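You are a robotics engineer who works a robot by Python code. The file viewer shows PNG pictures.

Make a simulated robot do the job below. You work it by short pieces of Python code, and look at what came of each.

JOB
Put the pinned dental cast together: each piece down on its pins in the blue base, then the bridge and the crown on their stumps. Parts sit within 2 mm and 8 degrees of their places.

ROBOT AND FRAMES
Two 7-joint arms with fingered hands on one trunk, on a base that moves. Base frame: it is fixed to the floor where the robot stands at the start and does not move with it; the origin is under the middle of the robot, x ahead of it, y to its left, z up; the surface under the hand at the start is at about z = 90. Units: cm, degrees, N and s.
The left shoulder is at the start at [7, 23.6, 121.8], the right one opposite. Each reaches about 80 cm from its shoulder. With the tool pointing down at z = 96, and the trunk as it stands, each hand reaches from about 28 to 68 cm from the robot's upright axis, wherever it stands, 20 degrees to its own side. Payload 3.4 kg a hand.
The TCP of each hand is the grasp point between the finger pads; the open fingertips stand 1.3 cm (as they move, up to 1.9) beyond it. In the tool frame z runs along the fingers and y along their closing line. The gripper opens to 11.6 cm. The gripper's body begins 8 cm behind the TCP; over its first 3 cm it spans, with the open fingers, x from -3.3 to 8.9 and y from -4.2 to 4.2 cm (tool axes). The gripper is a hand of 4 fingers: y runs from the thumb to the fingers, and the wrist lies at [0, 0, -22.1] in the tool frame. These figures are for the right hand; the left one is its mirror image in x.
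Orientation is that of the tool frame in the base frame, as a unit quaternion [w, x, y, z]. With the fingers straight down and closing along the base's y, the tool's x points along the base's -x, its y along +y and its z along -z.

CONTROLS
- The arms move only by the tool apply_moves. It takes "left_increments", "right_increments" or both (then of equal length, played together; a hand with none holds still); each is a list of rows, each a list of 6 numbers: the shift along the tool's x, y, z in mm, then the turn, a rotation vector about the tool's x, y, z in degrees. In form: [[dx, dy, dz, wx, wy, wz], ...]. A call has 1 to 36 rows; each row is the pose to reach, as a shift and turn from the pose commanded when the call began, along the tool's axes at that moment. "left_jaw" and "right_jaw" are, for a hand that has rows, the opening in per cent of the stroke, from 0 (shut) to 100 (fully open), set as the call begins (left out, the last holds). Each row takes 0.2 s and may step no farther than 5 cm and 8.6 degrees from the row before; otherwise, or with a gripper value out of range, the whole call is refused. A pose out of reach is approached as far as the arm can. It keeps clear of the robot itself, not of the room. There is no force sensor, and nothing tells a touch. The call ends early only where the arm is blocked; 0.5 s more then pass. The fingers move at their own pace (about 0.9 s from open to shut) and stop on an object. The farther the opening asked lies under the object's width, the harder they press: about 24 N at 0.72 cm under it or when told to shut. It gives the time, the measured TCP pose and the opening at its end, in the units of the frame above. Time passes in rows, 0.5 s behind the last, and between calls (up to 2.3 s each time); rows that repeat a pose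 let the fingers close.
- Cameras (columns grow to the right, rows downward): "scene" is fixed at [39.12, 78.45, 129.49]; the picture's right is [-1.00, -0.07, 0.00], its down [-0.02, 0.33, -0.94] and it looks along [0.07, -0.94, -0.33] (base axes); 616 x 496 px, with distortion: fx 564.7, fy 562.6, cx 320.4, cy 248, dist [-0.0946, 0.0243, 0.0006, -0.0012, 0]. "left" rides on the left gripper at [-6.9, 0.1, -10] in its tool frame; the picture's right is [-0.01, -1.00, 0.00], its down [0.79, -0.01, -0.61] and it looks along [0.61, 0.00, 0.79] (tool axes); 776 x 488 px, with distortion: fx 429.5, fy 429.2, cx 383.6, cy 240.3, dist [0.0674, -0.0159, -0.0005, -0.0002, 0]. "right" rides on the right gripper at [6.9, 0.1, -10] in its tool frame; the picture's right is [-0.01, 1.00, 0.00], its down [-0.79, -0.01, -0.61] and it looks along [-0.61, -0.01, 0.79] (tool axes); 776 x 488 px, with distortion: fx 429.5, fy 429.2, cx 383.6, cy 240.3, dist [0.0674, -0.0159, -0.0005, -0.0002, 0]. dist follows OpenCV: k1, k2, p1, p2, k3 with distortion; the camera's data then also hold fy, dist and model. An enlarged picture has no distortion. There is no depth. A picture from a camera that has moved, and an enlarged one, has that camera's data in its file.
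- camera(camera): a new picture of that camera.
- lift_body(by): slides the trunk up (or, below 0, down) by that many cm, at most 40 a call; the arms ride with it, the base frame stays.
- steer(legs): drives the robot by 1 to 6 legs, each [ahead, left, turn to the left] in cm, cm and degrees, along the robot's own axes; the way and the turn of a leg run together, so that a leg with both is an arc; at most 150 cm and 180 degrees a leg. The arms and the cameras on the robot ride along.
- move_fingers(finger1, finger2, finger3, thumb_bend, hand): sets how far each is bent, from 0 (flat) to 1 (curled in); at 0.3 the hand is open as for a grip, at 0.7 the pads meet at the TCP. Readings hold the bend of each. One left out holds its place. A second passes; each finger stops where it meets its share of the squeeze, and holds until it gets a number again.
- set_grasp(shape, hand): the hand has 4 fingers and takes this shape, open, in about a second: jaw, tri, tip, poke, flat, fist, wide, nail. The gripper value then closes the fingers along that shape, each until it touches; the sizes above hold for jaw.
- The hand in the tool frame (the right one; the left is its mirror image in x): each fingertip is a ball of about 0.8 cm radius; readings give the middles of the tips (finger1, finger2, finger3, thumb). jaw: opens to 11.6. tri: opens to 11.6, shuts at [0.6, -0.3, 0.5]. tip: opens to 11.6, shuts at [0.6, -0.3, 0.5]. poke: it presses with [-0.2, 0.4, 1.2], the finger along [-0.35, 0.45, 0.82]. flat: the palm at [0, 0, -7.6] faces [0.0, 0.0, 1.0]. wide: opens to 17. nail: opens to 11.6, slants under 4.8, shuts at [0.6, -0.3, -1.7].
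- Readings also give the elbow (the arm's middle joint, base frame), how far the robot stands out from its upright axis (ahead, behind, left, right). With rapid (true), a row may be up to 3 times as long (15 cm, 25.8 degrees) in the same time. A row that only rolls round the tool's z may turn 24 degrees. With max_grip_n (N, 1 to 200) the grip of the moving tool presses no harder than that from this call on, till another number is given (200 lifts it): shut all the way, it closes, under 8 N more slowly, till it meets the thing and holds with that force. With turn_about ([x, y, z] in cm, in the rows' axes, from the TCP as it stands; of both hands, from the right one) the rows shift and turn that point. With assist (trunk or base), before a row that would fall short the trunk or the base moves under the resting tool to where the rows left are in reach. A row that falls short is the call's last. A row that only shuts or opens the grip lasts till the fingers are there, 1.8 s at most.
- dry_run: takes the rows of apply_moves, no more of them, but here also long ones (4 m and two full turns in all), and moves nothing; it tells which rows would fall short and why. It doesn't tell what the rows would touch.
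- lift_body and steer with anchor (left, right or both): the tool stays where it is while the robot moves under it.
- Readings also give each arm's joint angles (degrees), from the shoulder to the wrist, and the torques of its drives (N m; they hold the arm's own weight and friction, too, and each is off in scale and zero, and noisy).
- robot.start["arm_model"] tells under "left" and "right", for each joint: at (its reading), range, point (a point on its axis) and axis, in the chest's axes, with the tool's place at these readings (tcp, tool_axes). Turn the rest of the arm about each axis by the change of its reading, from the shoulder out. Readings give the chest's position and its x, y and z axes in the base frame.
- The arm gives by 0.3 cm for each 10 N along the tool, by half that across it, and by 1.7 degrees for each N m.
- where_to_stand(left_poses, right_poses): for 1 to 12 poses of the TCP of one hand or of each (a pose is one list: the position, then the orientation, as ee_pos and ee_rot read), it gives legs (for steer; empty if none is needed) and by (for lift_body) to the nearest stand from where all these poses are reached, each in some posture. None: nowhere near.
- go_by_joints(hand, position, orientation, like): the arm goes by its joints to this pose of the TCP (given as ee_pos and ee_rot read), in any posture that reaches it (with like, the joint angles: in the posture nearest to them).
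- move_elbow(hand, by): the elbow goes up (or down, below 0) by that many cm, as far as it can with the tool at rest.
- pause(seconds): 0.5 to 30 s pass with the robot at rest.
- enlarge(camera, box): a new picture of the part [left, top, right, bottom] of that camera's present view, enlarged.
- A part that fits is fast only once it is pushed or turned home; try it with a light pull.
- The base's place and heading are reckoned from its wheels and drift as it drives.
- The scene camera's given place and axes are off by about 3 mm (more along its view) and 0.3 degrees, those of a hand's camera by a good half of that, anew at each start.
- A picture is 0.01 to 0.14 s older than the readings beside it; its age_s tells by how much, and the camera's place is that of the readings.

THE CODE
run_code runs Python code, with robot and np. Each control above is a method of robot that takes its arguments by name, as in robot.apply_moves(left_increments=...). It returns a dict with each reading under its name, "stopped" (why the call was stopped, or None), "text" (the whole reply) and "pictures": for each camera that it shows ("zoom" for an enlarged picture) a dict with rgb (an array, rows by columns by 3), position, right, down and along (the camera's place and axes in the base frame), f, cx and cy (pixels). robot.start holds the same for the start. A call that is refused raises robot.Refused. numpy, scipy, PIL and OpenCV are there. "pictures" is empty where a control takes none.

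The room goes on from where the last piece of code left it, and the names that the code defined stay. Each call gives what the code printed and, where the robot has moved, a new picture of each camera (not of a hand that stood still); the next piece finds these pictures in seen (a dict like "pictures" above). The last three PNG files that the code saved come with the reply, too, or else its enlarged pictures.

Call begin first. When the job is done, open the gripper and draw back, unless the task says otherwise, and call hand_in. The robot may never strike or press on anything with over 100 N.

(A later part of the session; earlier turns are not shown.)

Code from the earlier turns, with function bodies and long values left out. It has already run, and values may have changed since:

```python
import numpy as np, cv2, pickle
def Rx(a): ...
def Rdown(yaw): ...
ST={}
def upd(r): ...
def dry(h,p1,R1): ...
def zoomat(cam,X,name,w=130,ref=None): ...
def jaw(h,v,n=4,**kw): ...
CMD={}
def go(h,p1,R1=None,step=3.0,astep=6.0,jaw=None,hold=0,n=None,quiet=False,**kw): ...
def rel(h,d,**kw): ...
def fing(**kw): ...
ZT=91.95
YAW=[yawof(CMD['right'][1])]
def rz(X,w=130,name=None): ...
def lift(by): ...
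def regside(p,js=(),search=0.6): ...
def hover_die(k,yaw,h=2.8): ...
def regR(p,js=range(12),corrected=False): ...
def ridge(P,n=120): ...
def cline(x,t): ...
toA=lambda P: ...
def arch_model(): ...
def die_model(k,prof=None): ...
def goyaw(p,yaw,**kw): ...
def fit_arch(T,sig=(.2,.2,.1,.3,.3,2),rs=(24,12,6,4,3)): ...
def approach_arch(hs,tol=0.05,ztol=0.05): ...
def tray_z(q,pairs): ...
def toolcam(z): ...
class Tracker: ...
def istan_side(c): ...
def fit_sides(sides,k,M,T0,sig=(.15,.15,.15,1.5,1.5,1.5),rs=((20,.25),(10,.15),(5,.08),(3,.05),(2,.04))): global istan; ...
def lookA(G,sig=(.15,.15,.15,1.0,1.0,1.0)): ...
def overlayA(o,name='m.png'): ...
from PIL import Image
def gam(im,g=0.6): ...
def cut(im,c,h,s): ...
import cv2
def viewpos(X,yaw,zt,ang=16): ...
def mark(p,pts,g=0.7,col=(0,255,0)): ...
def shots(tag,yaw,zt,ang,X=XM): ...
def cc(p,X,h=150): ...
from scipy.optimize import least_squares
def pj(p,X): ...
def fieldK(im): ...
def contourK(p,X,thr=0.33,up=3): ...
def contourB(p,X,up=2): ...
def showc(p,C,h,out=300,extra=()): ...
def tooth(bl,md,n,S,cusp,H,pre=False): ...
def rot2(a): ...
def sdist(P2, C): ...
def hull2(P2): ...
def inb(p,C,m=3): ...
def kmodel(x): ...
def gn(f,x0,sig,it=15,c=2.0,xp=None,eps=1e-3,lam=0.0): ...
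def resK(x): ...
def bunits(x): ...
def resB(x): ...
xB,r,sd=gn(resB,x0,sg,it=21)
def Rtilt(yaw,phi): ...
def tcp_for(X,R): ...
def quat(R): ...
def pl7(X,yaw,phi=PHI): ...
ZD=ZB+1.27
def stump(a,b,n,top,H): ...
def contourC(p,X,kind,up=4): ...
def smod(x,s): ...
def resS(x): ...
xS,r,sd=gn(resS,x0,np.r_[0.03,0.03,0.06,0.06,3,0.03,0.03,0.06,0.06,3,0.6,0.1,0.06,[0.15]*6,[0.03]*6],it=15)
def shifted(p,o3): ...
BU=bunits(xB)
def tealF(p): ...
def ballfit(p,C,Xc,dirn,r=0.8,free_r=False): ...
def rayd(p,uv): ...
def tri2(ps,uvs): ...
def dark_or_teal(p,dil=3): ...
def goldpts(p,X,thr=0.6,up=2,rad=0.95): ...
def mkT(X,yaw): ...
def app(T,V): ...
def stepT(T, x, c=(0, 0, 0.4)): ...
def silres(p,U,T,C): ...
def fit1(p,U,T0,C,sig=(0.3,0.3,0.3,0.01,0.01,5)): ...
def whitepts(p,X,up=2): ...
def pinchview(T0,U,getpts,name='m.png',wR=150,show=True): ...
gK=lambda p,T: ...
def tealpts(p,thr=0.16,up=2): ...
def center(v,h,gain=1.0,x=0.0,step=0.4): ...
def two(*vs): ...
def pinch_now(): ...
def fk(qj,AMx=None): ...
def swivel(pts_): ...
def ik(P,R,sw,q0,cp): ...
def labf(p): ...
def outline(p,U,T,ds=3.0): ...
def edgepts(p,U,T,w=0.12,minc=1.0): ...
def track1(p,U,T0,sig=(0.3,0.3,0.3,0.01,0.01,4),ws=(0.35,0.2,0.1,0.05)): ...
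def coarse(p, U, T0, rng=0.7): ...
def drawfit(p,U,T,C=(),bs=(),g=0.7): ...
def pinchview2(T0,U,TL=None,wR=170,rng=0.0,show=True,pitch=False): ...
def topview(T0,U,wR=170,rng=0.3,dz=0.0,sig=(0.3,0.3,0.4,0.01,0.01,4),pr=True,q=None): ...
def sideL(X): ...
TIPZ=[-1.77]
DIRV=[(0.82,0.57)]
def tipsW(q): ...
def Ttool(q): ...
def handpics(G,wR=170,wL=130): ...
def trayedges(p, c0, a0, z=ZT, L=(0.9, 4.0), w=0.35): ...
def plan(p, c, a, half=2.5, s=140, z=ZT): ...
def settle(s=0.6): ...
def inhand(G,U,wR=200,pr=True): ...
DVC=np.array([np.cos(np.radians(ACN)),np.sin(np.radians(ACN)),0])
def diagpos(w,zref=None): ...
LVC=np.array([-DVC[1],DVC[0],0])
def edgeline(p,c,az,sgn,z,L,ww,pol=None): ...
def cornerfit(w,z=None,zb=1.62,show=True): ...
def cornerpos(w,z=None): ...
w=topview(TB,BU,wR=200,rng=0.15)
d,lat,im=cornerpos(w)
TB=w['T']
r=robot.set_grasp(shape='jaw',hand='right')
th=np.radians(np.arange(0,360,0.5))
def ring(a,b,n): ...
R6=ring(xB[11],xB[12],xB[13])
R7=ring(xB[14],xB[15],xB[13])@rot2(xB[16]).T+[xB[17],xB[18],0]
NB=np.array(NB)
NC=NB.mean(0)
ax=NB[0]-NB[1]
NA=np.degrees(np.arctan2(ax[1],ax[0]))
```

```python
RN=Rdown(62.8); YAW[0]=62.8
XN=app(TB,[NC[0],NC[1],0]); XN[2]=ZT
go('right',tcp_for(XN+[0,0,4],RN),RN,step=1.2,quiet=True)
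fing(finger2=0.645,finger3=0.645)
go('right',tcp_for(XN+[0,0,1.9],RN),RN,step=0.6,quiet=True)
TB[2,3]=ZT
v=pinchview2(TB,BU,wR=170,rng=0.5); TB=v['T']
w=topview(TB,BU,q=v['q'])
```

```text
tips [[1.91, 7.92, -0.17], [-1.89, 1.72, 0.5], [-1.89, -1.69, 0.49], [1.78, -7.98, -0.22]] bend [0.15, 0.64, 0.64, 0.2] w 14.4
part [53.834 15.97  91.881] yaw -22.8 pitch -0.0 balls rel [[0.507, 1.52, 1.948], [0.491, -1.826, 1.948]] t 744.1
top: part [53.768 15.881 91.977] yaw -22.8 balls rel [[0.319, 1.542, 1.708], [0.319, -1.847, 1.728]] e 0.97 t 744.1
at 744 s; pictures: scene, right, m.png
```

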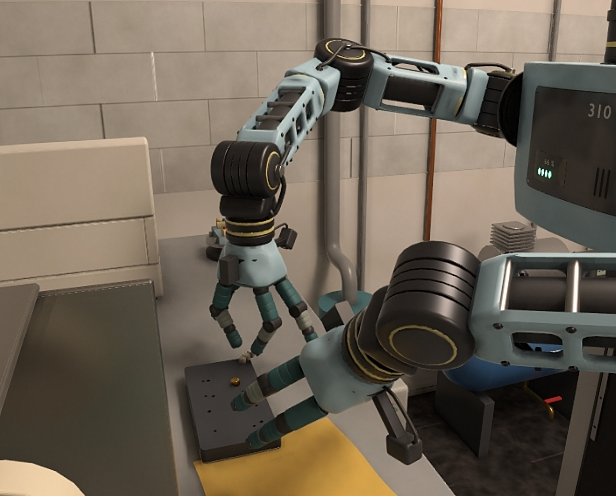

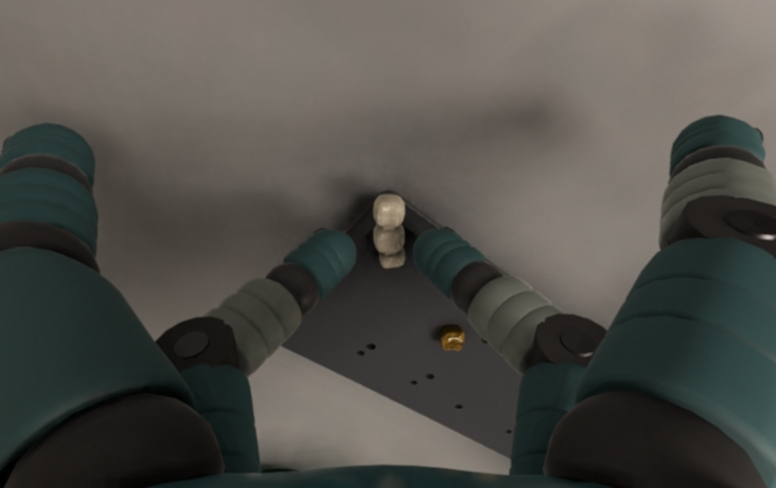

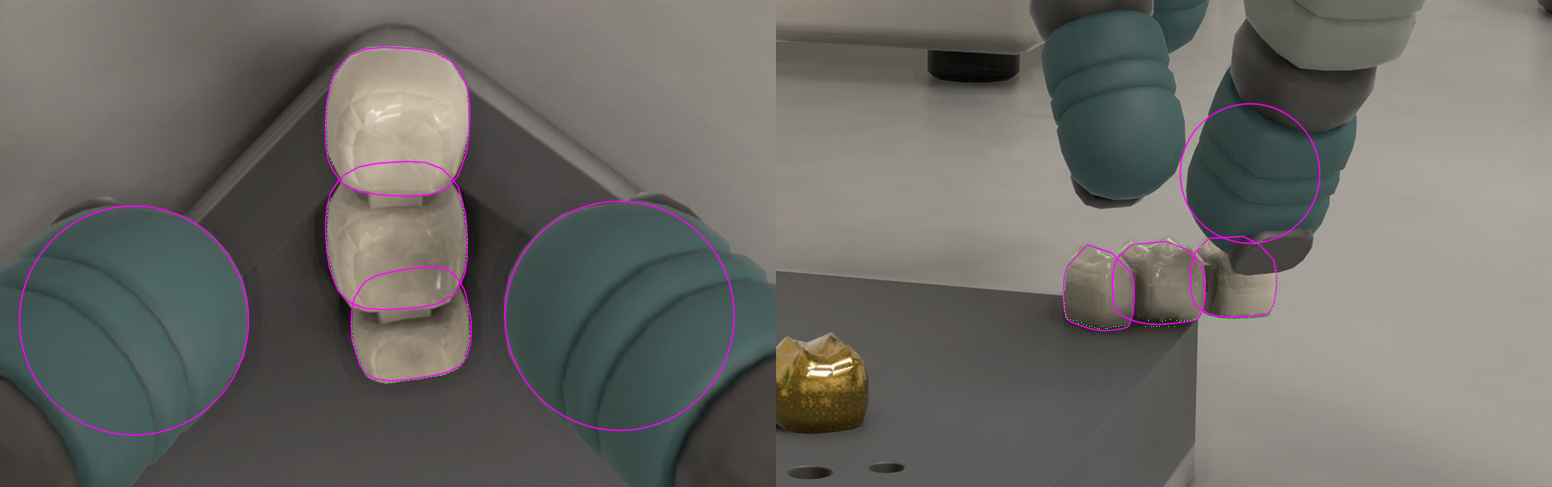

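```python
WHICH=['far']
def pinchview2(T0,U,TL=None,wR=170,rng=0.0,show=True,pitch=False):
    Xc=app(T0,[0,0,0.4]); q=rz(Xc+[0,0,0.2],wR); qL=zoomat('left',Xc+[0,0,0.4],None,w=130)
    P,R,tw,dw=tipsW(q); uv=[]; ims=[]; Ts=[]
    near=int(np.argmin([np.linalg.norm(t-qL['position']) for t in tw]))
    if WHICH[0]=='far': near=1-near
    for p in(q,qL):
        Ct=tealpts(p)
        Ti=(coarse(p,U,T0,rng) if rng else T0) if p is q else (T0 if TL is None else TL)
        if p is qL: Ti=coarse(p,U,Ti,0.15)
        T,C,e=track1(p,U,Ti,sig=(0.3,0.3,0.3,0.01,0.01,4) if p is q else (0.3,0.3,0.3)+((4,4,0.3) if pitch else (0.01,0.01,0.3)),ws=(0.12,0.08,0.05)); Ts.append(T)
        sh=0 if p is q else T[:3,3]-Ts[0][:3,3]
        bs=[ballfit(p,Ct,tw[i]+sh,dw[i]) if (p is q or i==near) else None for i in(0,1)]
        uv.append([pj(p,app(T,[0,0,0.4]))]+[b[0] if b else None for b in bs]); ims.append(drawfit(p,U,T,C,bs))
    Xk=tri2((q,qL),(uv[0][0],uv[1][0])); base=Xk-np.array([0,0,0.4]); T=Ts[0].copy(); T[:3,3]=base
    Bn=tri2((q,qL),(uv[0][1+near],uv[1][1+near]))
    def onh(uv_,z): d=rayd(q,uv_); return q['position']+d*(z-q['position'][2])/d[2]
    b0=onh(uv[0][0],Xk[2])-[0,0,0.4]
    Bs=[onh(uv[0][1+i],Bn[2]) for i in(0,1)]
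    ey=R[:,1].copy(); ey[2]=0; ey/=np.linalg.norm(ey); ex=np.cross(ey,[0,0,-1.0]); Fm=np.stack([ex,ey,[0,0,1.0]],1)
    rel_=[Fm.T@(b-b0) for b in Bs]; yaw=np.degrees(np.arctan2(T[1,0],T[0,0]))
    mono=np.mean([Fm.T@(q['position']+rayd(q,uv[0][1+i])*((tw[i]-q['position'])@R[:,0])/(rayd(q,uv[0][1+i])@R[:,0])-Ts[0][:3,3]) for i in(0,1)],0)
    print('part',np.round(base,2),'yaw %.1f'%yaw,'balls',[np.round(b,3).tolist() for b in rel_],'mono',np.round(mono,3),'t',ST['time'])
    o_=dict(T=T,rel=rel_,F=Fm,q=q,qL=qL,uv=uv,ims=ims,Ts=Ts,mono=mono)
    if show: two(o_)
    return o_
v=pinchview2(TB,BU,TL=v['Ts'][1],rng=0.3,show=False); TB=v['T']; va=v
if abs(np.mean(v['rel'],0)[2]-1.8)<0.12:
    center(v,1.0,x=0.54,step=0.25); settle()
    v=pinchview2(TB,BU,TL=v['Ts'][1],rng=0.3,show=False); TB=v['T']
two(va,v)
```

```text
part [53.83 15.97 91.89] yaw -22.9 balls [[0.4, 1.539, 1.818], [0.385, -1.847, 1.818]] mono [ 0.32  -0.153  1.718] t 744.1
part [53.86 16.04 91.95] yaw -22.8 balls [[0.476, 1.643, 1.055], [0.461, -1.748, 1.055]] mono [ 0.355 -0.052  0.912] t 745.8
at 746 s; pictures: scene, right, m.png
```

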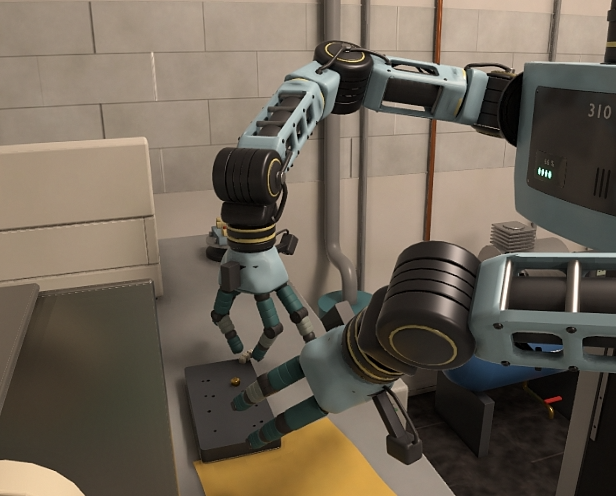

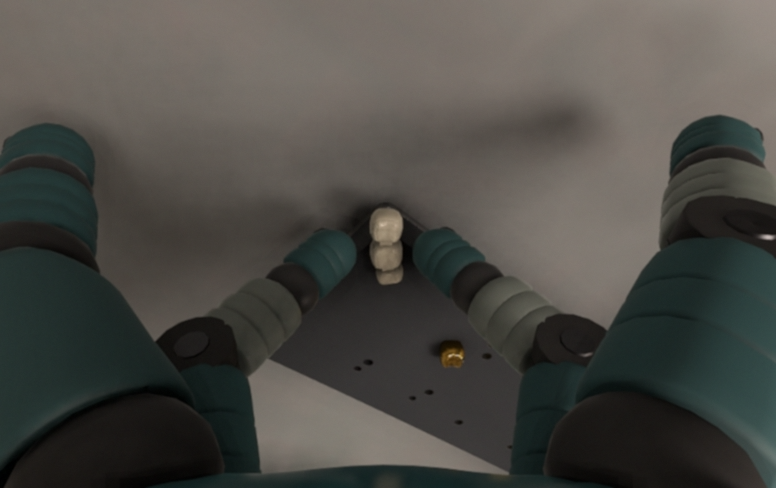

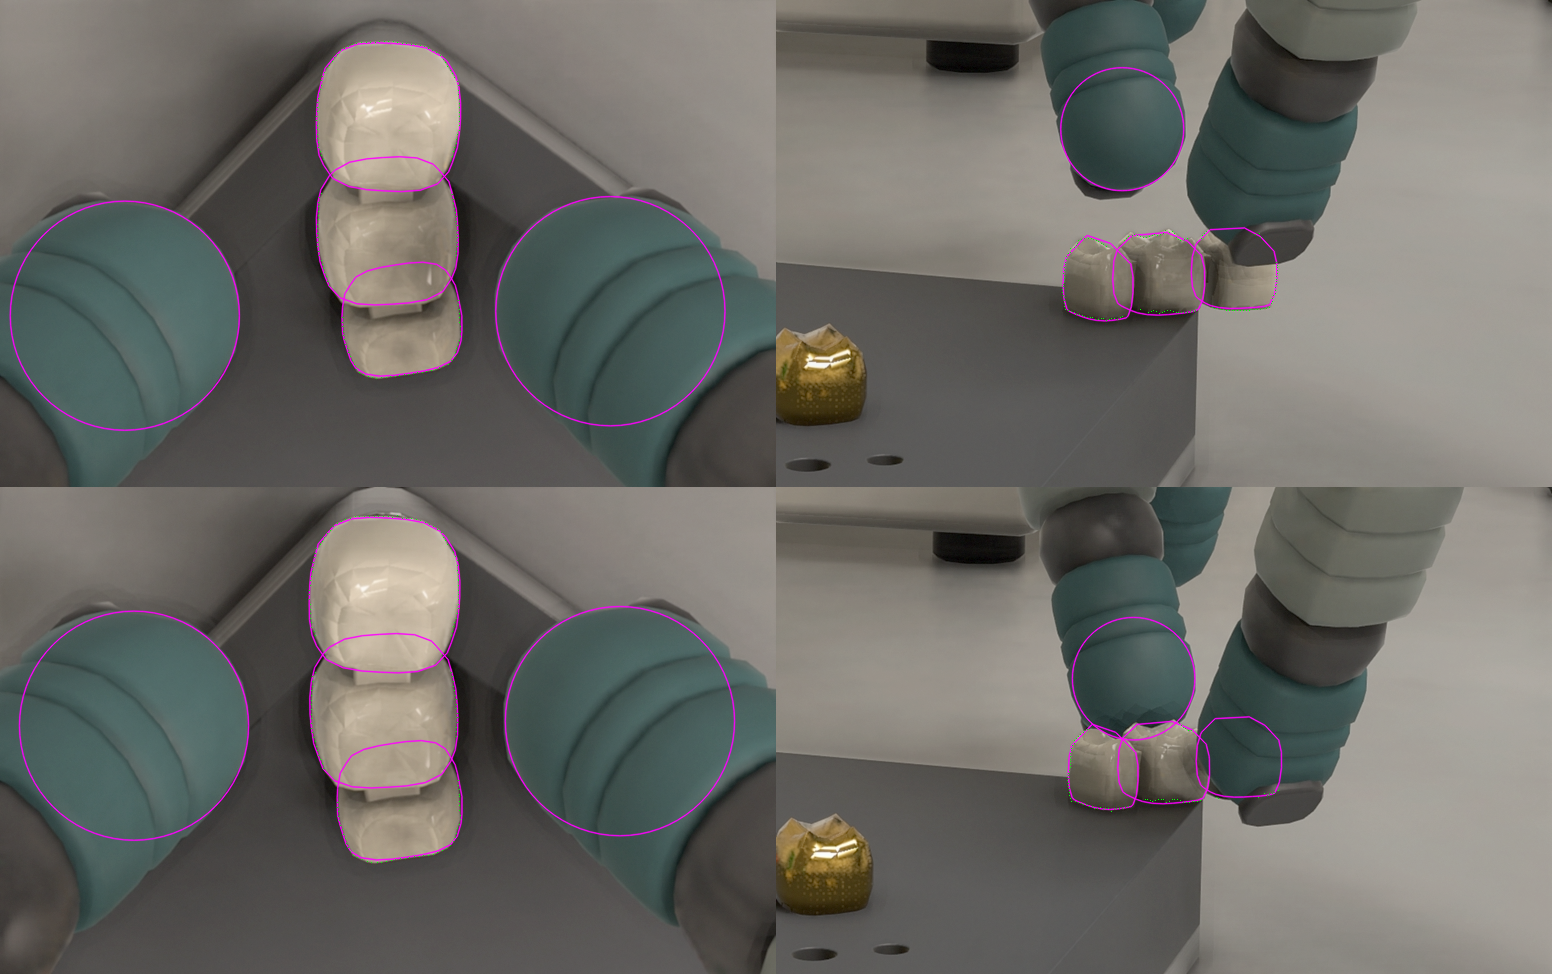

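```python
BIAS=np.array([0.10,0,0.12])
def mono(T0,U,wR=170,rng=0.25):
    w=topview(T0,U,wR=wR,rng=rng,pr=False); w['rel']=[b+BIAS for b in w['rel']]
    print('mono',[np.round(b,3).tolist() for b in w['rel']],'yaw %.1f'%np.degrees(np.arctan2(w['T'][1,0],w['T'][0,0])),'t',ST['time']); return w
center(v,0.6,x=0.54,step=0.15)
fing(finger2=0.657,finger3=0.657)
w=mono(TB,BU); TB=w['T']
center(w,0.47,x=0.54,gain=0.8,step=0.1); settle()
w=mono(TB,BU); TB=w['T']
Image.fromarray(np.hstack([w['im'],sideL(app(w['T'],[0,0,0.5]))])).save('m.png')
```

```text
tips [[1.91, 7.92, -0.17], [-1.87, 1.53, 0.57], [-1.91, -1.52, 0.54], [1.78, -7.98, -0.22]] bend [0.15, 0.65, 0.65, 0.2] w 14.4
mono [[0.557, 1.565, 0.496], [0.557, -1.557, 0.516]] yaw -22.9 t 747.7
mono [[0.521, 1.481, 0.46], [0.521, -1.62, 0.479]] yaw -22.8 t 749.0
at 749 s; pictures: scene, right, m.png
```

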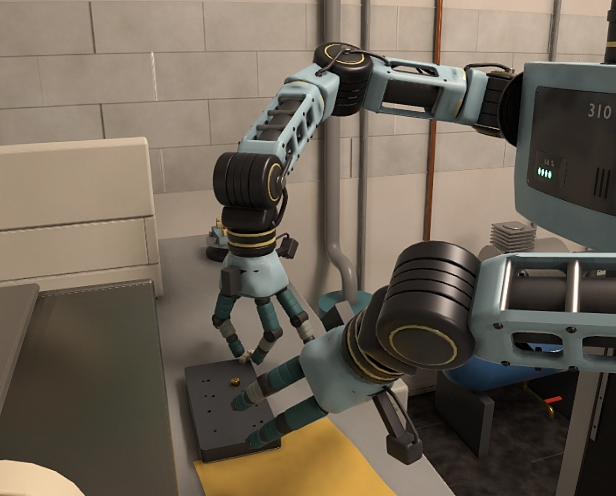

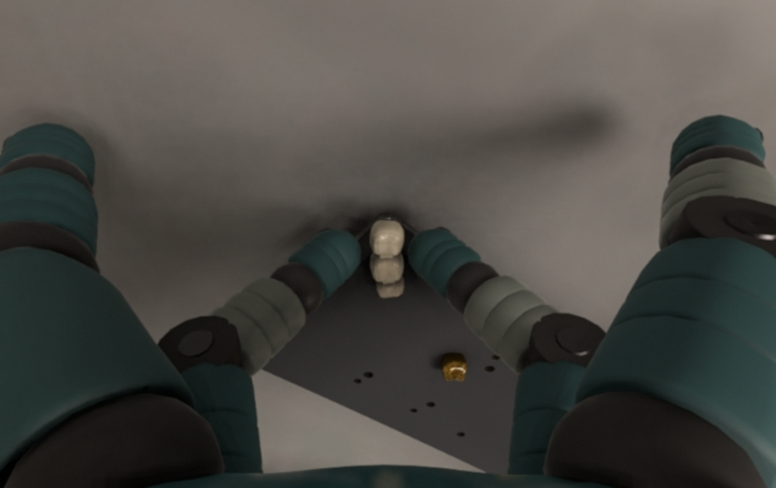

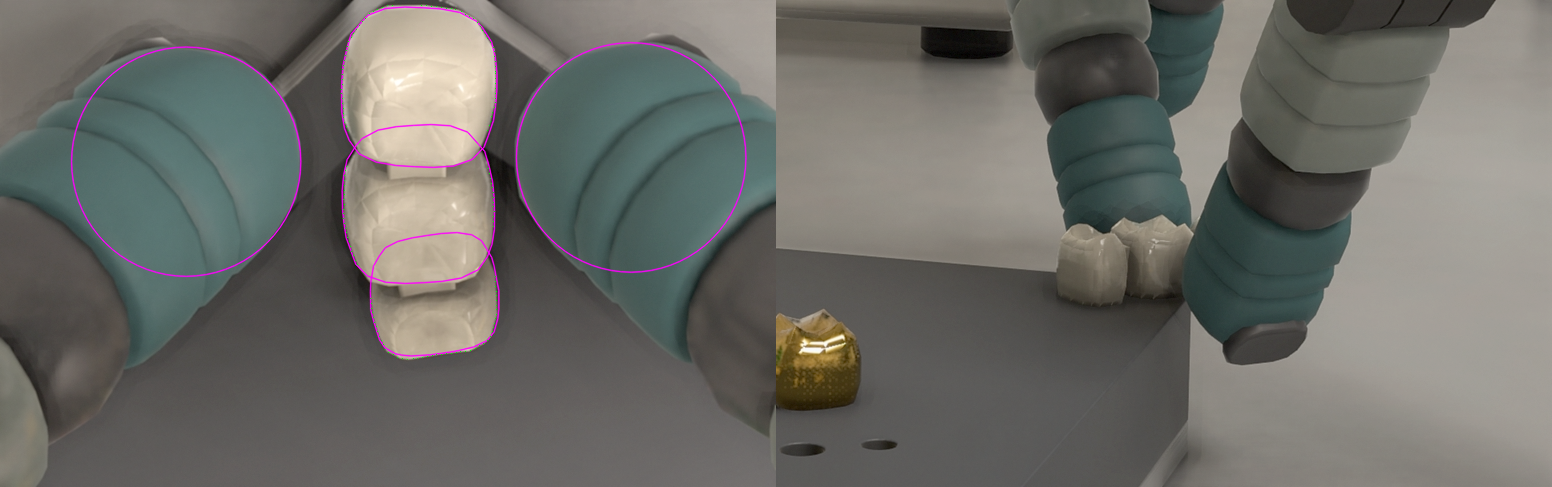

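```python
fing(finger2=0.668,finger3=0.676); w=mono(TB,BU,rng=0.1); i0=w['im']
fing(finger2=0.68,finger3=0.688); w=mono(TB,BU,rng=0.1); i1=w['im']
Image.fromarray(np.vstack([np.hstack([i0,i1]),np.hstack([sideL(app(w['T'],[0,0,0.5])),i1*0])])).save('m.png')
```

```text
tips [[1.91, 7.92, -0.17], [-1.9, 1.41, 0.57], [-1.93, -1.12, 0.54], [1.78, -7.98, -0.22]] bend [0.15, 0.66, 0.67, 0.2] w 14.4
mono [[0.505, 1.345, 0.446], [0.505, -1.334, 0.464]] yaw -22.8 t 749.8
tips [[1.91, 7.92, -0.17], [-1.88, 1.04, 0.53], [-1.89, -1.1, 0.48], [1.78, -7.98, -0.22]] bend [0.15, 0.68, 0.68, 0.2] w 14.4
mono [[0.473, 1.134, 0.436], [0.473, -1.14, 0.466]] yaw -22.5 t 751.2
at 751 s; pictures: scene, m.png
```

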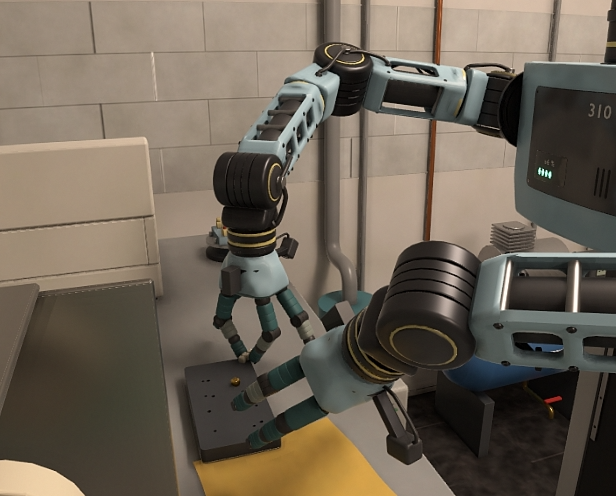

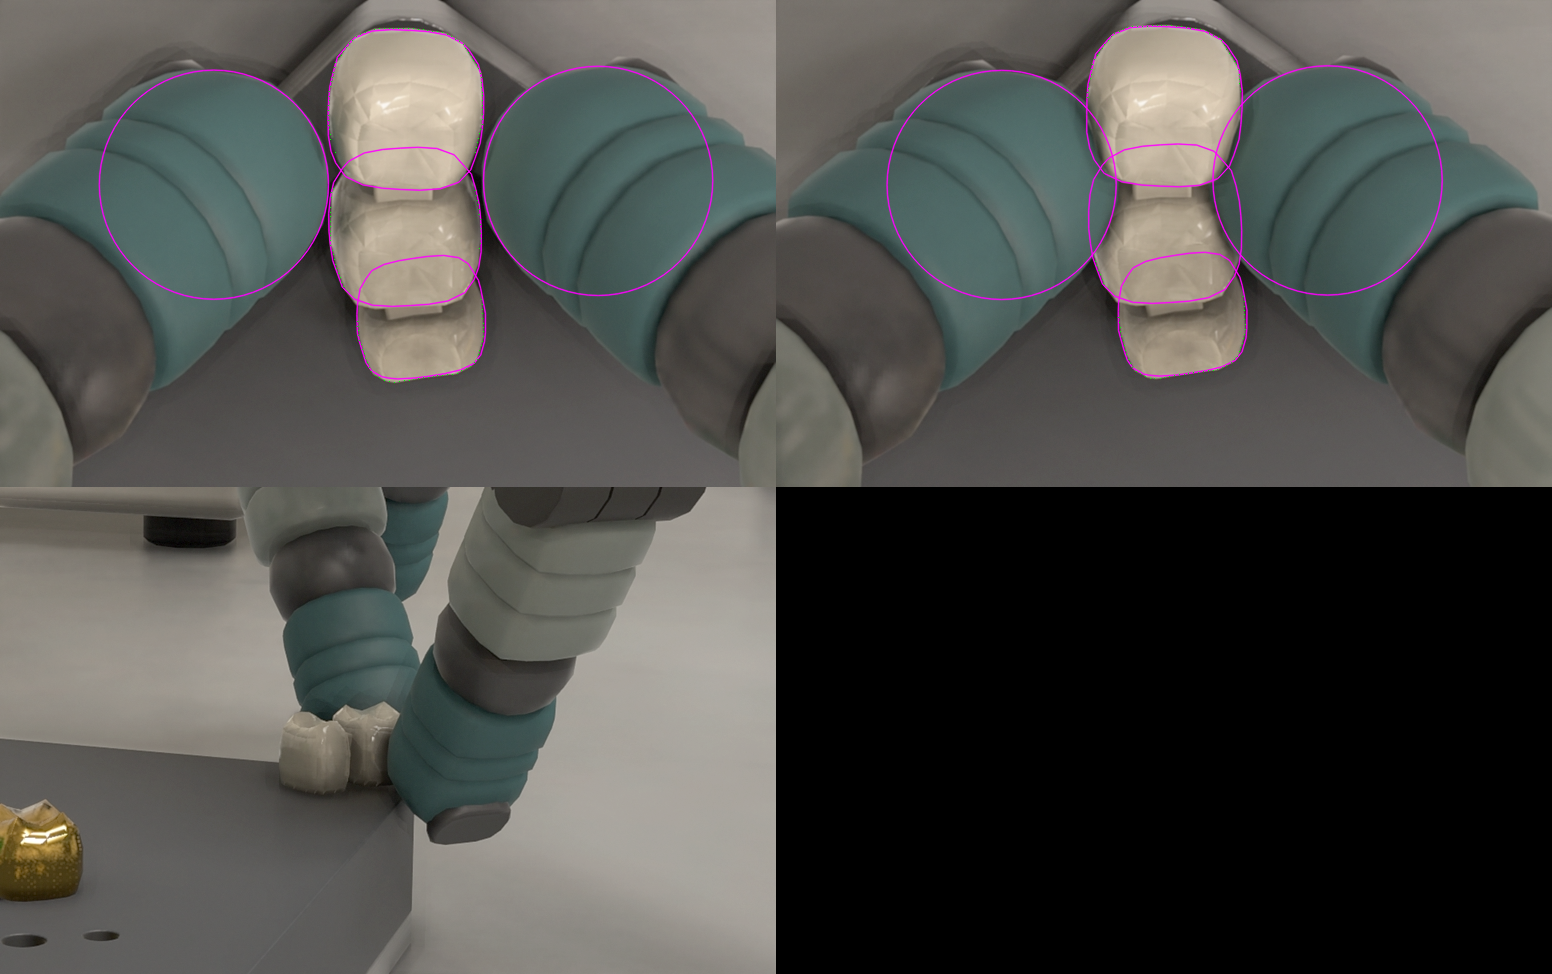

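```python
GB=np.linalg.inv(Ttool(w['q']))@w['T']
def inh(G,U,wR=170):
    w=inhand(G,U,wR=wR,pr=False); w['rel']=[b+BIAS for b in w['rel']]
    print('in hand',[np.round(b,3).tolist() for b in w['rel']],'G',np.round(w['G'][:3,3],3),'yaw %.1f'%np.degrees(np.arctan2(w['G'][1,0],w['G'][0,0])),'t',ST['time']); return w
lift(0.3); w=inh(GB,BU); ims=[w['im'],sideL(app(w['T'],[0,0,0.5]))]
if np.mean(w['rel'],0)[2]<0.58:
    lift(0.45); w=inh(GB,BU); ims+=[w['im'],sideL(app(w['T'],[0,0,0.5]))]
else: ims+=ims
Image.fromarray(np.vstack([np.hstack(ims[:2]),np.hstack(ims[2:])])).save('m.png')
```

```text
in hand [[0.468, 1.129, 0.448], [0.468, -1.152, 0.412]] G [-2.268  0.053  0.765] yaw -93.8 t 752.1
in hand [[0.469, 1.127, 0.448], [0.469, -1.153, 0.413]] G [-2.269  0.053  0.767] yaw -93.8 t 752.8
at 753 s; pictures: scene, right, left, m.png
```

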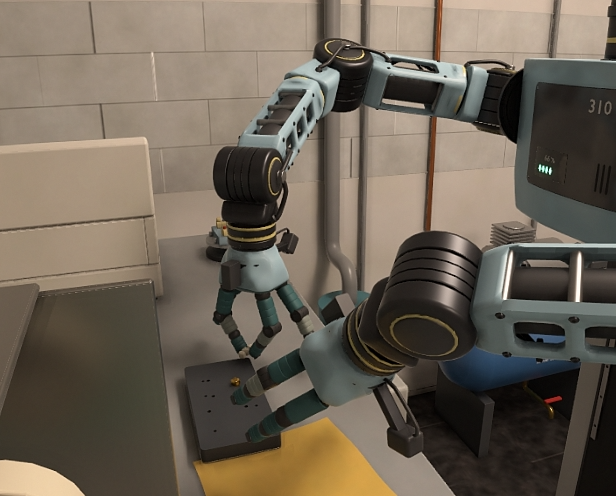

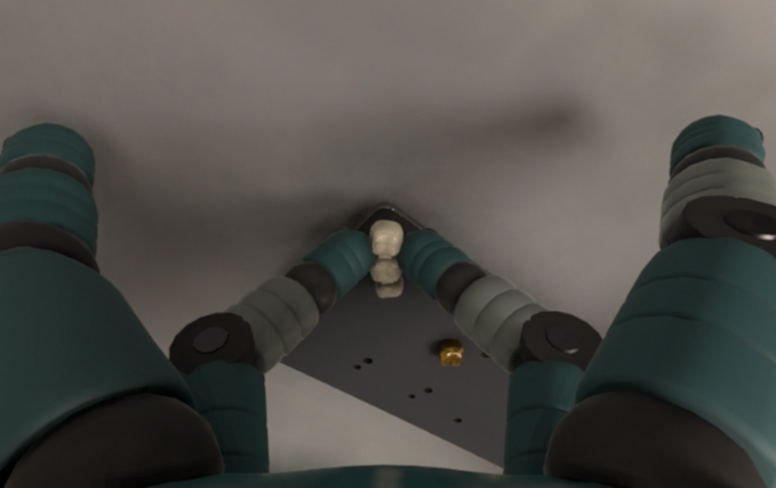

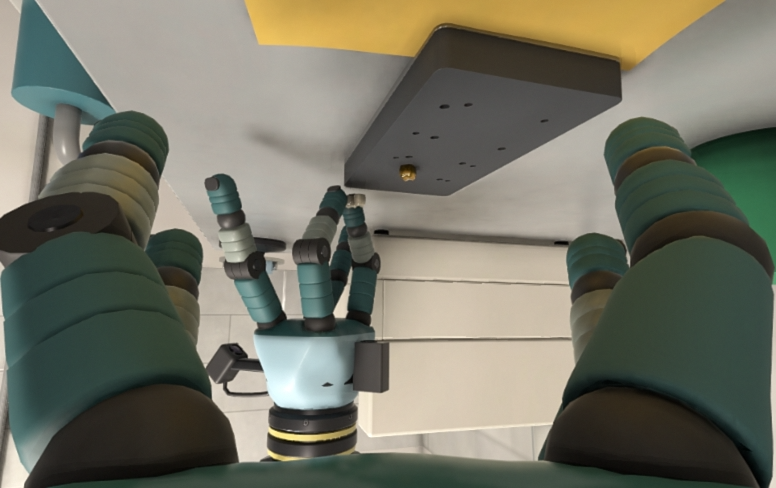

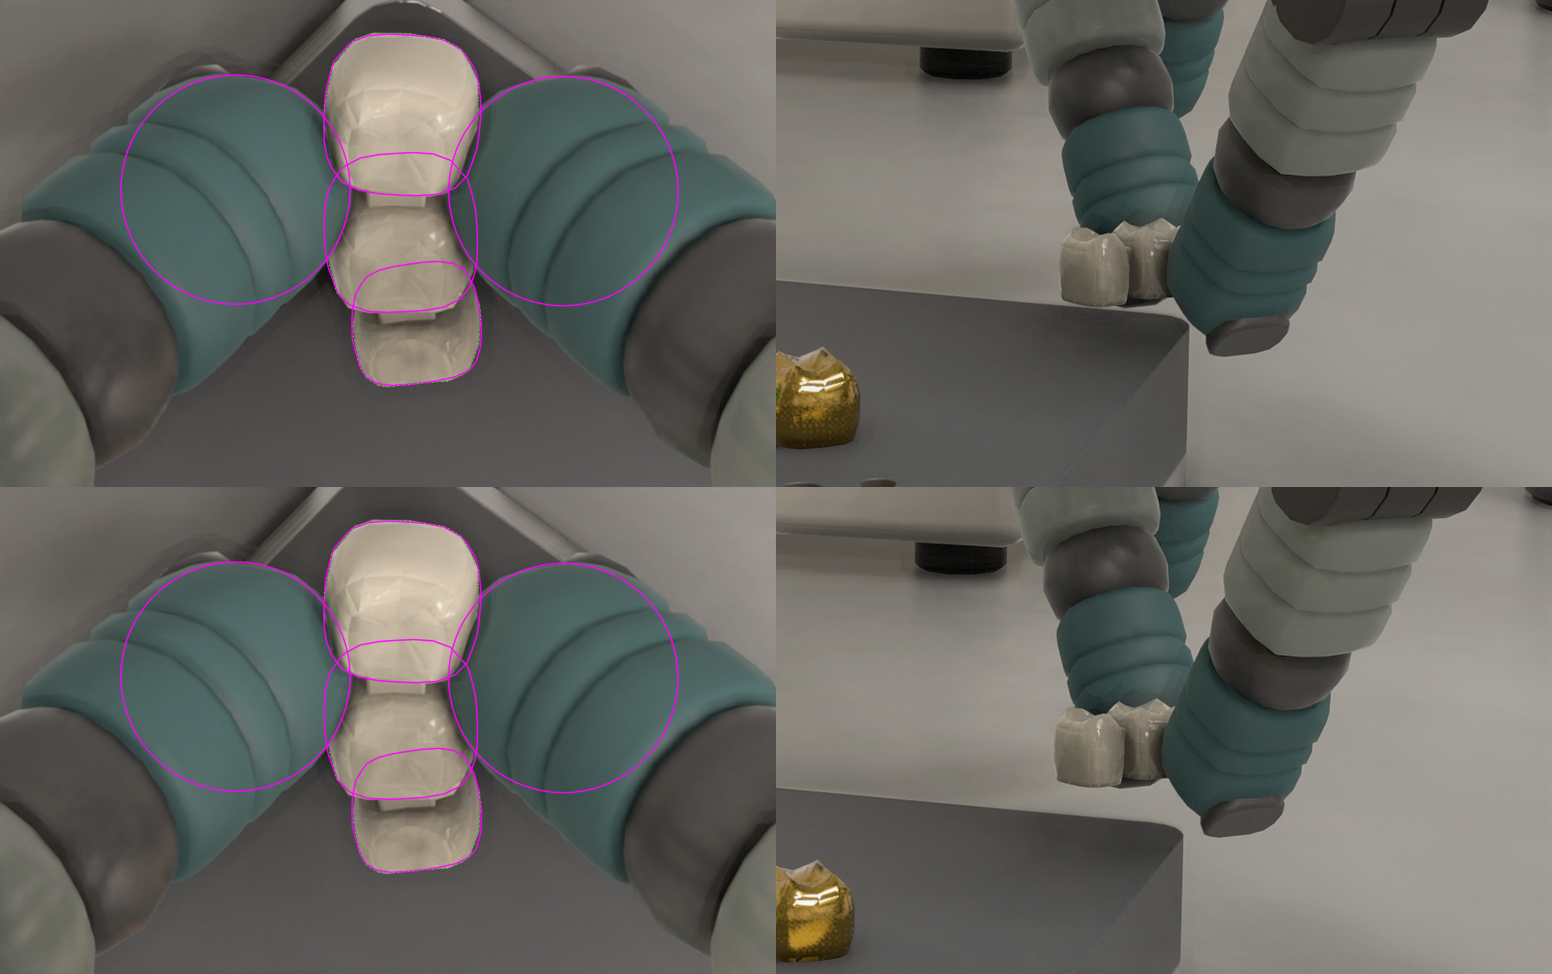

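```python
GB=w['G']
X=np.array([55.6,17.8,pinch_now()[2]+0.2])
go('right',tcp_for(X,RN),RN,step=0.5,quiet=True)
CAL=[]
def calpic(G,U):
    w=inh(G,U); qL=zoomat('left',app(w['T'],[0,0,0.4]),None,w=130); CAL.append((w,qL)); return w
w=calpic(GB,BU)
for yw in (95,130,170,217.4):
    if abs(np.mean(w['rel'],0)[2]-0.43)>0.12: print('slipping'); break
    go('right',tcp_for(X,Rdown(yw)),Rdown(yw),step=1,astep=4,quiet=True); YAW[0]=yw
    w=calpic(GB,BU)
Image.fromarray(np.vstack([np.hstack([gam(c[1]['rgb'][::-1,::-1][60:400,200:580],0.7) for c in CAL]),np.hstack([c[0]['im'][:420,200:580] for c in CAL])])).save('m.png')
```

```text
in hand [[0.468, 1.132, 0.462], [0.468, -1.147, 0.402]] G [-2.268  0.052  0.767] yaw -93.8 t 754.5
in hand [[0.473, 1.13, 0.453], [0.473, -1.139, 0.417]] G [-2.274  0.054  0.776] yaw -93.8 t 756.9
in hand [[0.477, 1.133, 0.467], [0.477, -1.139, 0.433]] G [-2.279  0.055  0.784] yaw -93.7 t 759.3
in hand [[0.488, 1.12, 0.498], [0.488, -1.151, 0.45]] G [-2.29   0.056  0.798] yaw -93.4 t 761.8
in hand [[0.492, 1.106, 0.499], [0.492, -1.161, 0.46]] G [-2.293  0.055  0.804] yaw -93.4 t 764.8
at 765 s; pictures: scene, right, m.png
```

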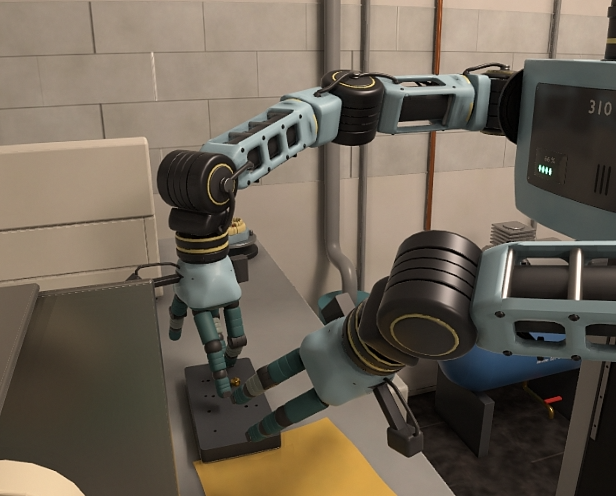

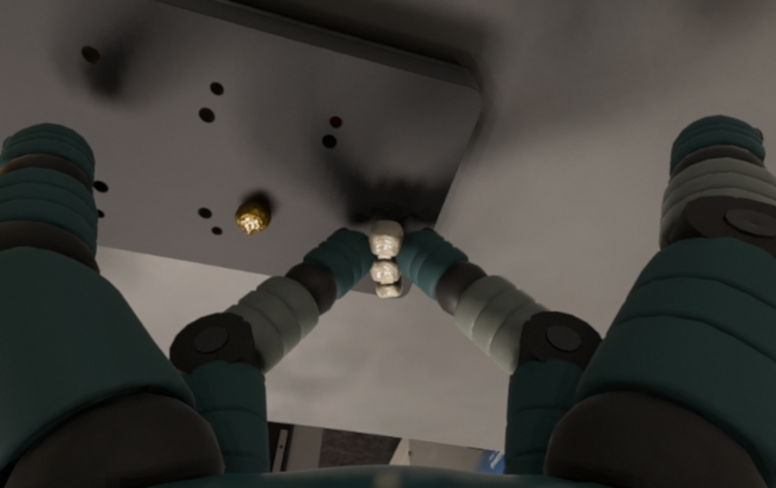

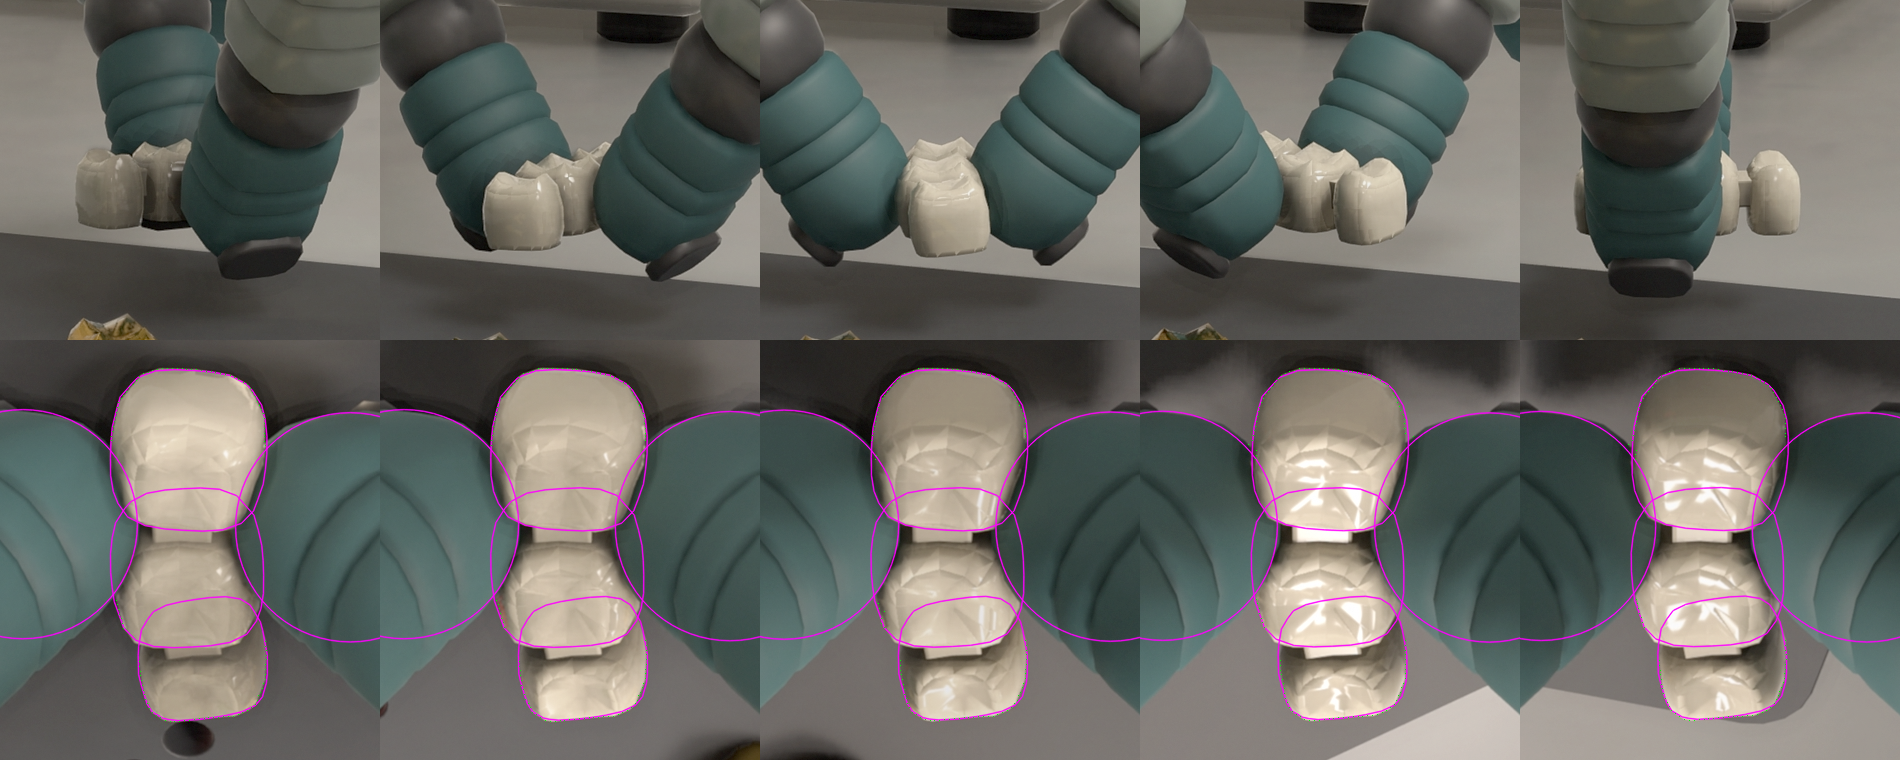

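```python
def fitG(CAL,U,G0,wR=1.0):
    n=len(CAL); x=np.zeros(6+2*n); Tt=[Ttool(c[0]['q']) for c in CAL]
    def Gof(x): return stepT(G0,x[:6])
    def TL(x,i): 
        T=Tt[i]@Gof(x); p=CAL[i][1]; T[:3,3]+=x[6+2*i]*p['right']+x[7+2*i]*p['down']; return T
    for i in range(n):
        p=CAL[i][1]; T0=Tt[i]@G0; d=coarse(p,U,T0,0.35)[:3,3]-T0[:3,3]; x[6+2*i]=d@p['right']; x[7+2*i]=d@p['down']
    for ww in (0.12,0.08,0.05):
        CL=[edgepts(CAL[i][1],U,TL(x,i),ww) for i in range(n)]; CR=[edgepts(CAL[i][0]['q'],U,Tt[i]@Gof(x),min(ww,0.06))[::2] for i in range(n)]
        def f(x): return np.concatenate([silres(CAL[i][1],U,TL(x,i),CL[i]) for i in range(n)]+[wR*silres(CAL[i][0]['q'],U,Tt[i]@Gof(x),CR[i]) for i in range(n)])
        x,r,sd=gn(f,x,np.r_[[0.15]*3,5,5,3,[0.3]*(2*n)],it=6,xp=np.zeros(len(x)),c=1.5)
    print('dG',np.round(x[:6],3),'sd',np.round(sd[:6],3),'offs',np.round(x[6:],2))
    ims=[drawfit(CAL[i][1],U,TL(x,i),CL[i])[::-1,::-1] for i in range(n)]
    return Gof(x),ims
GBs,ims=fitG(CAL,BU,w['G'],wR=0.4)
print(np.round(GBs,3))
GBL,_=fitG(CAL,BU,w['G'],wR=0.02)
Image.fromarray(np.hstack([cv2.resize(i[150:350,260:510],None,fx=1.52,fy=1.52,interpolation=cv2.INTER_CUBIC) for i in ims])).save('m.png')
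```

```text
dG [ 0.007 -0.003 -0.006 -4.32   0.243 -0.453] sd [0.01  0.002 0.012 0.264 0.075 0.092] offs [ 0.09  0.03  0.06 -0.12  0.23 -0.27  0.17 -0.05  0.07 -0.14]
[[-0.067 -0.998  0.005 -2.284]
 [-0.995  0.066 -0.08   0.082]
 [ 0.08  -0.01  -0.997  0.796]
 [ 0.     0.     0.     1.   ]]
dG [ 0.078  0.335  0.192 -5.055  0.229  1.05 ] sd [0.059 0.024 0.057 0.258 0.086 0.179] offs [ 0.26  0.28  0.35  0.11  0.59 -0.09  0.36  0.08 -0.   -0.02]
at 765 s; pictures: m.png
```

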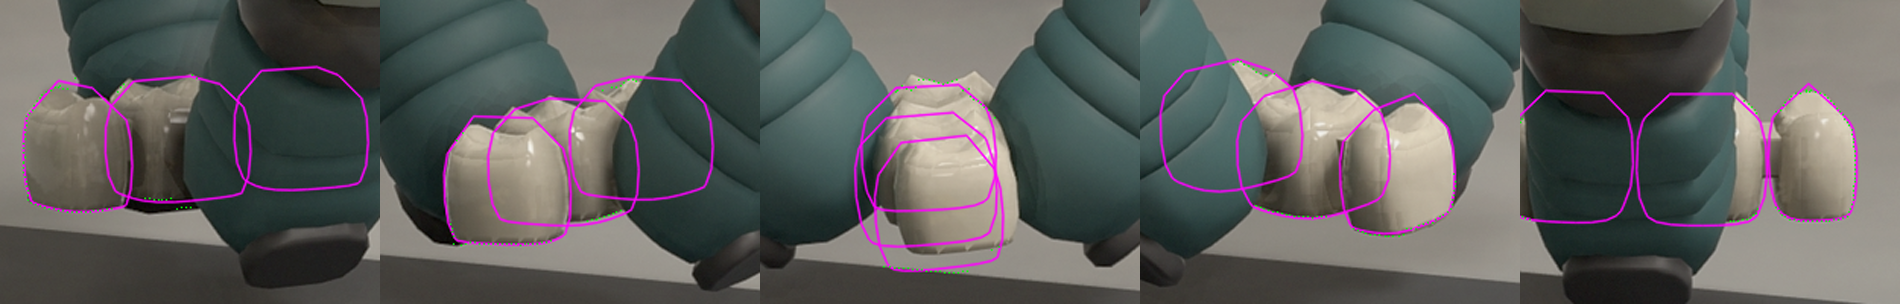

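```python
def fitG(CAL,U,G0,wR=1.0,init=None,rng=0.35):
    n=len(CAL); x=np.zeros(6+2*n); Tt=[Ttool(c[0]['q']) for c in CAL]
    def Gof(x): return stepT(G0,x[:6])
    def TL(x,i): 
        T=Tt[i]@Gof(x); p=CAL[i][1]; T[:3,3]+=x[6+2*i]*p['right']+x[7+2*i]*p['down']; return T
    for i in range(n):
        p=CAL[i][1]; T0=Tt[i]@G0; T1=T0.copy()
        if init is not None: T1[:3,3]+=init[i][0]*p['right']+init[i][1]*p['down']
        d=coarse(p,U,T1,rng)[:3,3]-T0[:3,3]; x[6+2*i]=d@p['right']; x[7+2*i]=d@p['down']
    for ww in (0.1,0.07,0.05):
        CL=[edgepts(CAL[i][1],U,TL(x,i),ww) for i in range(n)]; CR=[edgepts(CAL[i][0]['q'],U,Tt[i]@Gof(x),min(ww,0.06))[::2] for i in range(n)]
        def f(x): return np.concatenate([silres(CAL[i][1],U,TL(x,i),CL[i]) for i in range(n)]+[wR*silres(CAL[i][0]['q'],U,Tt[i]@Gof(x),CR[i]) for i in range(n)])
        x,r,sd=gn(f,x,np.r_[[0.15]*3,5,5,3,[0.3]*(2*n)],it=6,xp=np.zeros(len(x)),c=1.5)
    print('dG',np.round(x[:6],3),'sd',np.round(sd[:6],3),'offs',np.round(x[6:],2))
    ims=[drawfit(CAL[i][1],U,TL(x,i),CL[i])[::-1,::-1] for i in range(n)]
    return Gof(x),ims
GBs,ims=fitG(CAL,BU,GBs,wR=0.4,init=[(0.09,0.03),(0.06,-0.12),(0.08,-0.13),(0.17,-0.05),(0.07,-0.14)],rng=0.06)
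print(np.round(GBs,3))
Image.fromarray(np.hstack([cv2.resize(i[150:350,260:510],None,fx=1.52,fy=1.52,interpolation=cv2.INTER_CUBIC) for i in ims])).save('m.png')
```

```text
dG [-0.037  0.     0.044  0.46  -0.649  0.184] sd [0.011 0.002 0.013 0.237 0.064 0.089] offs [ 0.05  0.06  0.03 -0.08  0.1  -0.11  0.19 -0.    0.1  -0.1 ]
[[-0.064 -0.998  0.016 -2.326]
 [-0.995  0.063 -0.072  0.079]
 [ 0.071 -0.021 -0.997  0.841]
 [ 0.     0.     0.     1.   ]]
at 765 s; pictures: m.png
```

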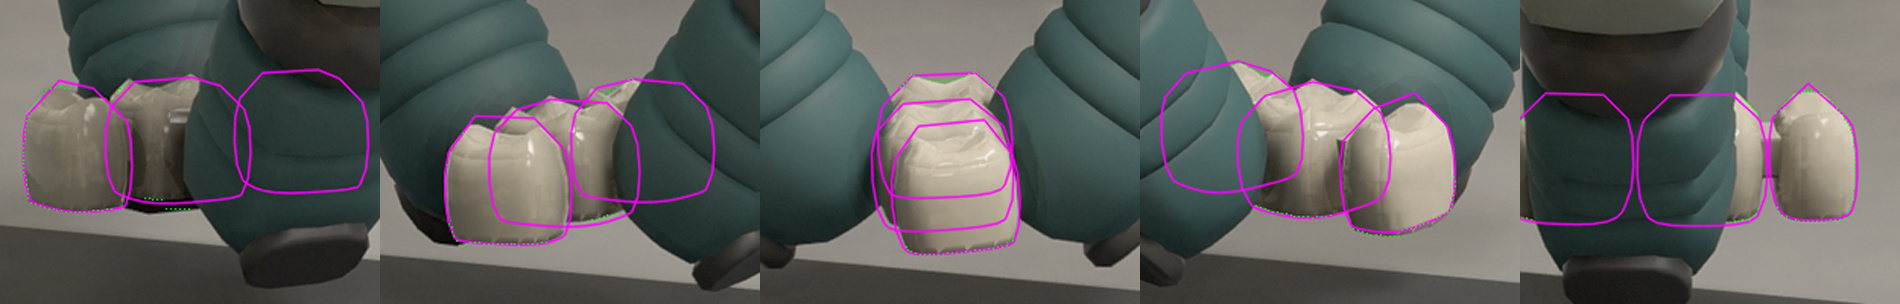

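```python
uM=np.array([xB[17],xB[18],0]); uP=np.array([xB[24],xB[25],0]); sM=np.r_[xS[5:7],ZD]; sP=np.r_[xS[0:2],ZD]
aT=np.degrees(np.arctan2(*(sM-sP)[1::-1])-np.arctan2(*(uM-uP)[1::-1]))%360
TBT=mkT((sM+sP)/2-rot2(aT)@(uM+uP)/2,aT); print(aT,TBT[:3,3],np.linalg.norm(sM-sP),np.linalg.norm(uM-uP))
def toolfor(Tp,G): Tt=Tp@np.linalg.inv(G); return Tt[:3,3],Tt[:3,:3]
def up(T,h): T=T.copy(); T[2,3]+=h; return T
P4,R4=toolfor(up(TBT,4.0),GBs); print(P4,dry('right',P4,R4))
P0,R0_=CMD['right']
go('right',P0+[0,0,3],R4,step=0.6,astep=1.5,quiet=True); w=inh(GBs,BU)
mid=P0+0.6*(P4-P0); mid[2]=P0[2]+4.5
go('right',mid,R4,step=1.8,quiet=True); w=inh(GBs,BU)
go('right',P4+[0,0,0.5],R4,step=1.5); w=inh(GBs,BU)
```

```text
131.74750110071386 [ 65.416 -26.413  96.481] 1.8931129328890213 1.9087735341836014
[ 67.225 -24.973 101.363] every row is in reach
right fingertips at the last pose, as now bent (base frame): [[73.7, -29.9, 101.0], [66.5, -26.9, 100.8], [65.2, -25.1, 100.9], [63.8, -17.5, 102.1]]
in hand [[0.532, 1.115, 0.5], [0.533, -1.152, 0.604]] G [-2.341  0.075  0.862] yaw -93.5 t 766.2
in hand [[0.536, 1.116, 0.512], [0.537, -1.146, 0.613]] G [-2.344  0.073  0.871] yaw -93.3 t 770.7
right cmd [ 67.225 -24.973 101.863] ypr [-141.93    0.93   -4.15] res [ 0.58  0.15 -0.09] [-0.02 -0.26 -0.15] w 14.41 J [100.6, 64.1, -103.7, 62.3, -79.9, 88.5, -107.8]
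in hand [[0.514, 1.105, 0.489], [0.515, -1.146, 0.596]] G [-2.322  0.076  0.846] yaw -93.2 t 773.8
at 774 s; pictures: scene, right, 1714_zoom.png, 1716_zoom.png, 1718_zoom.png
```

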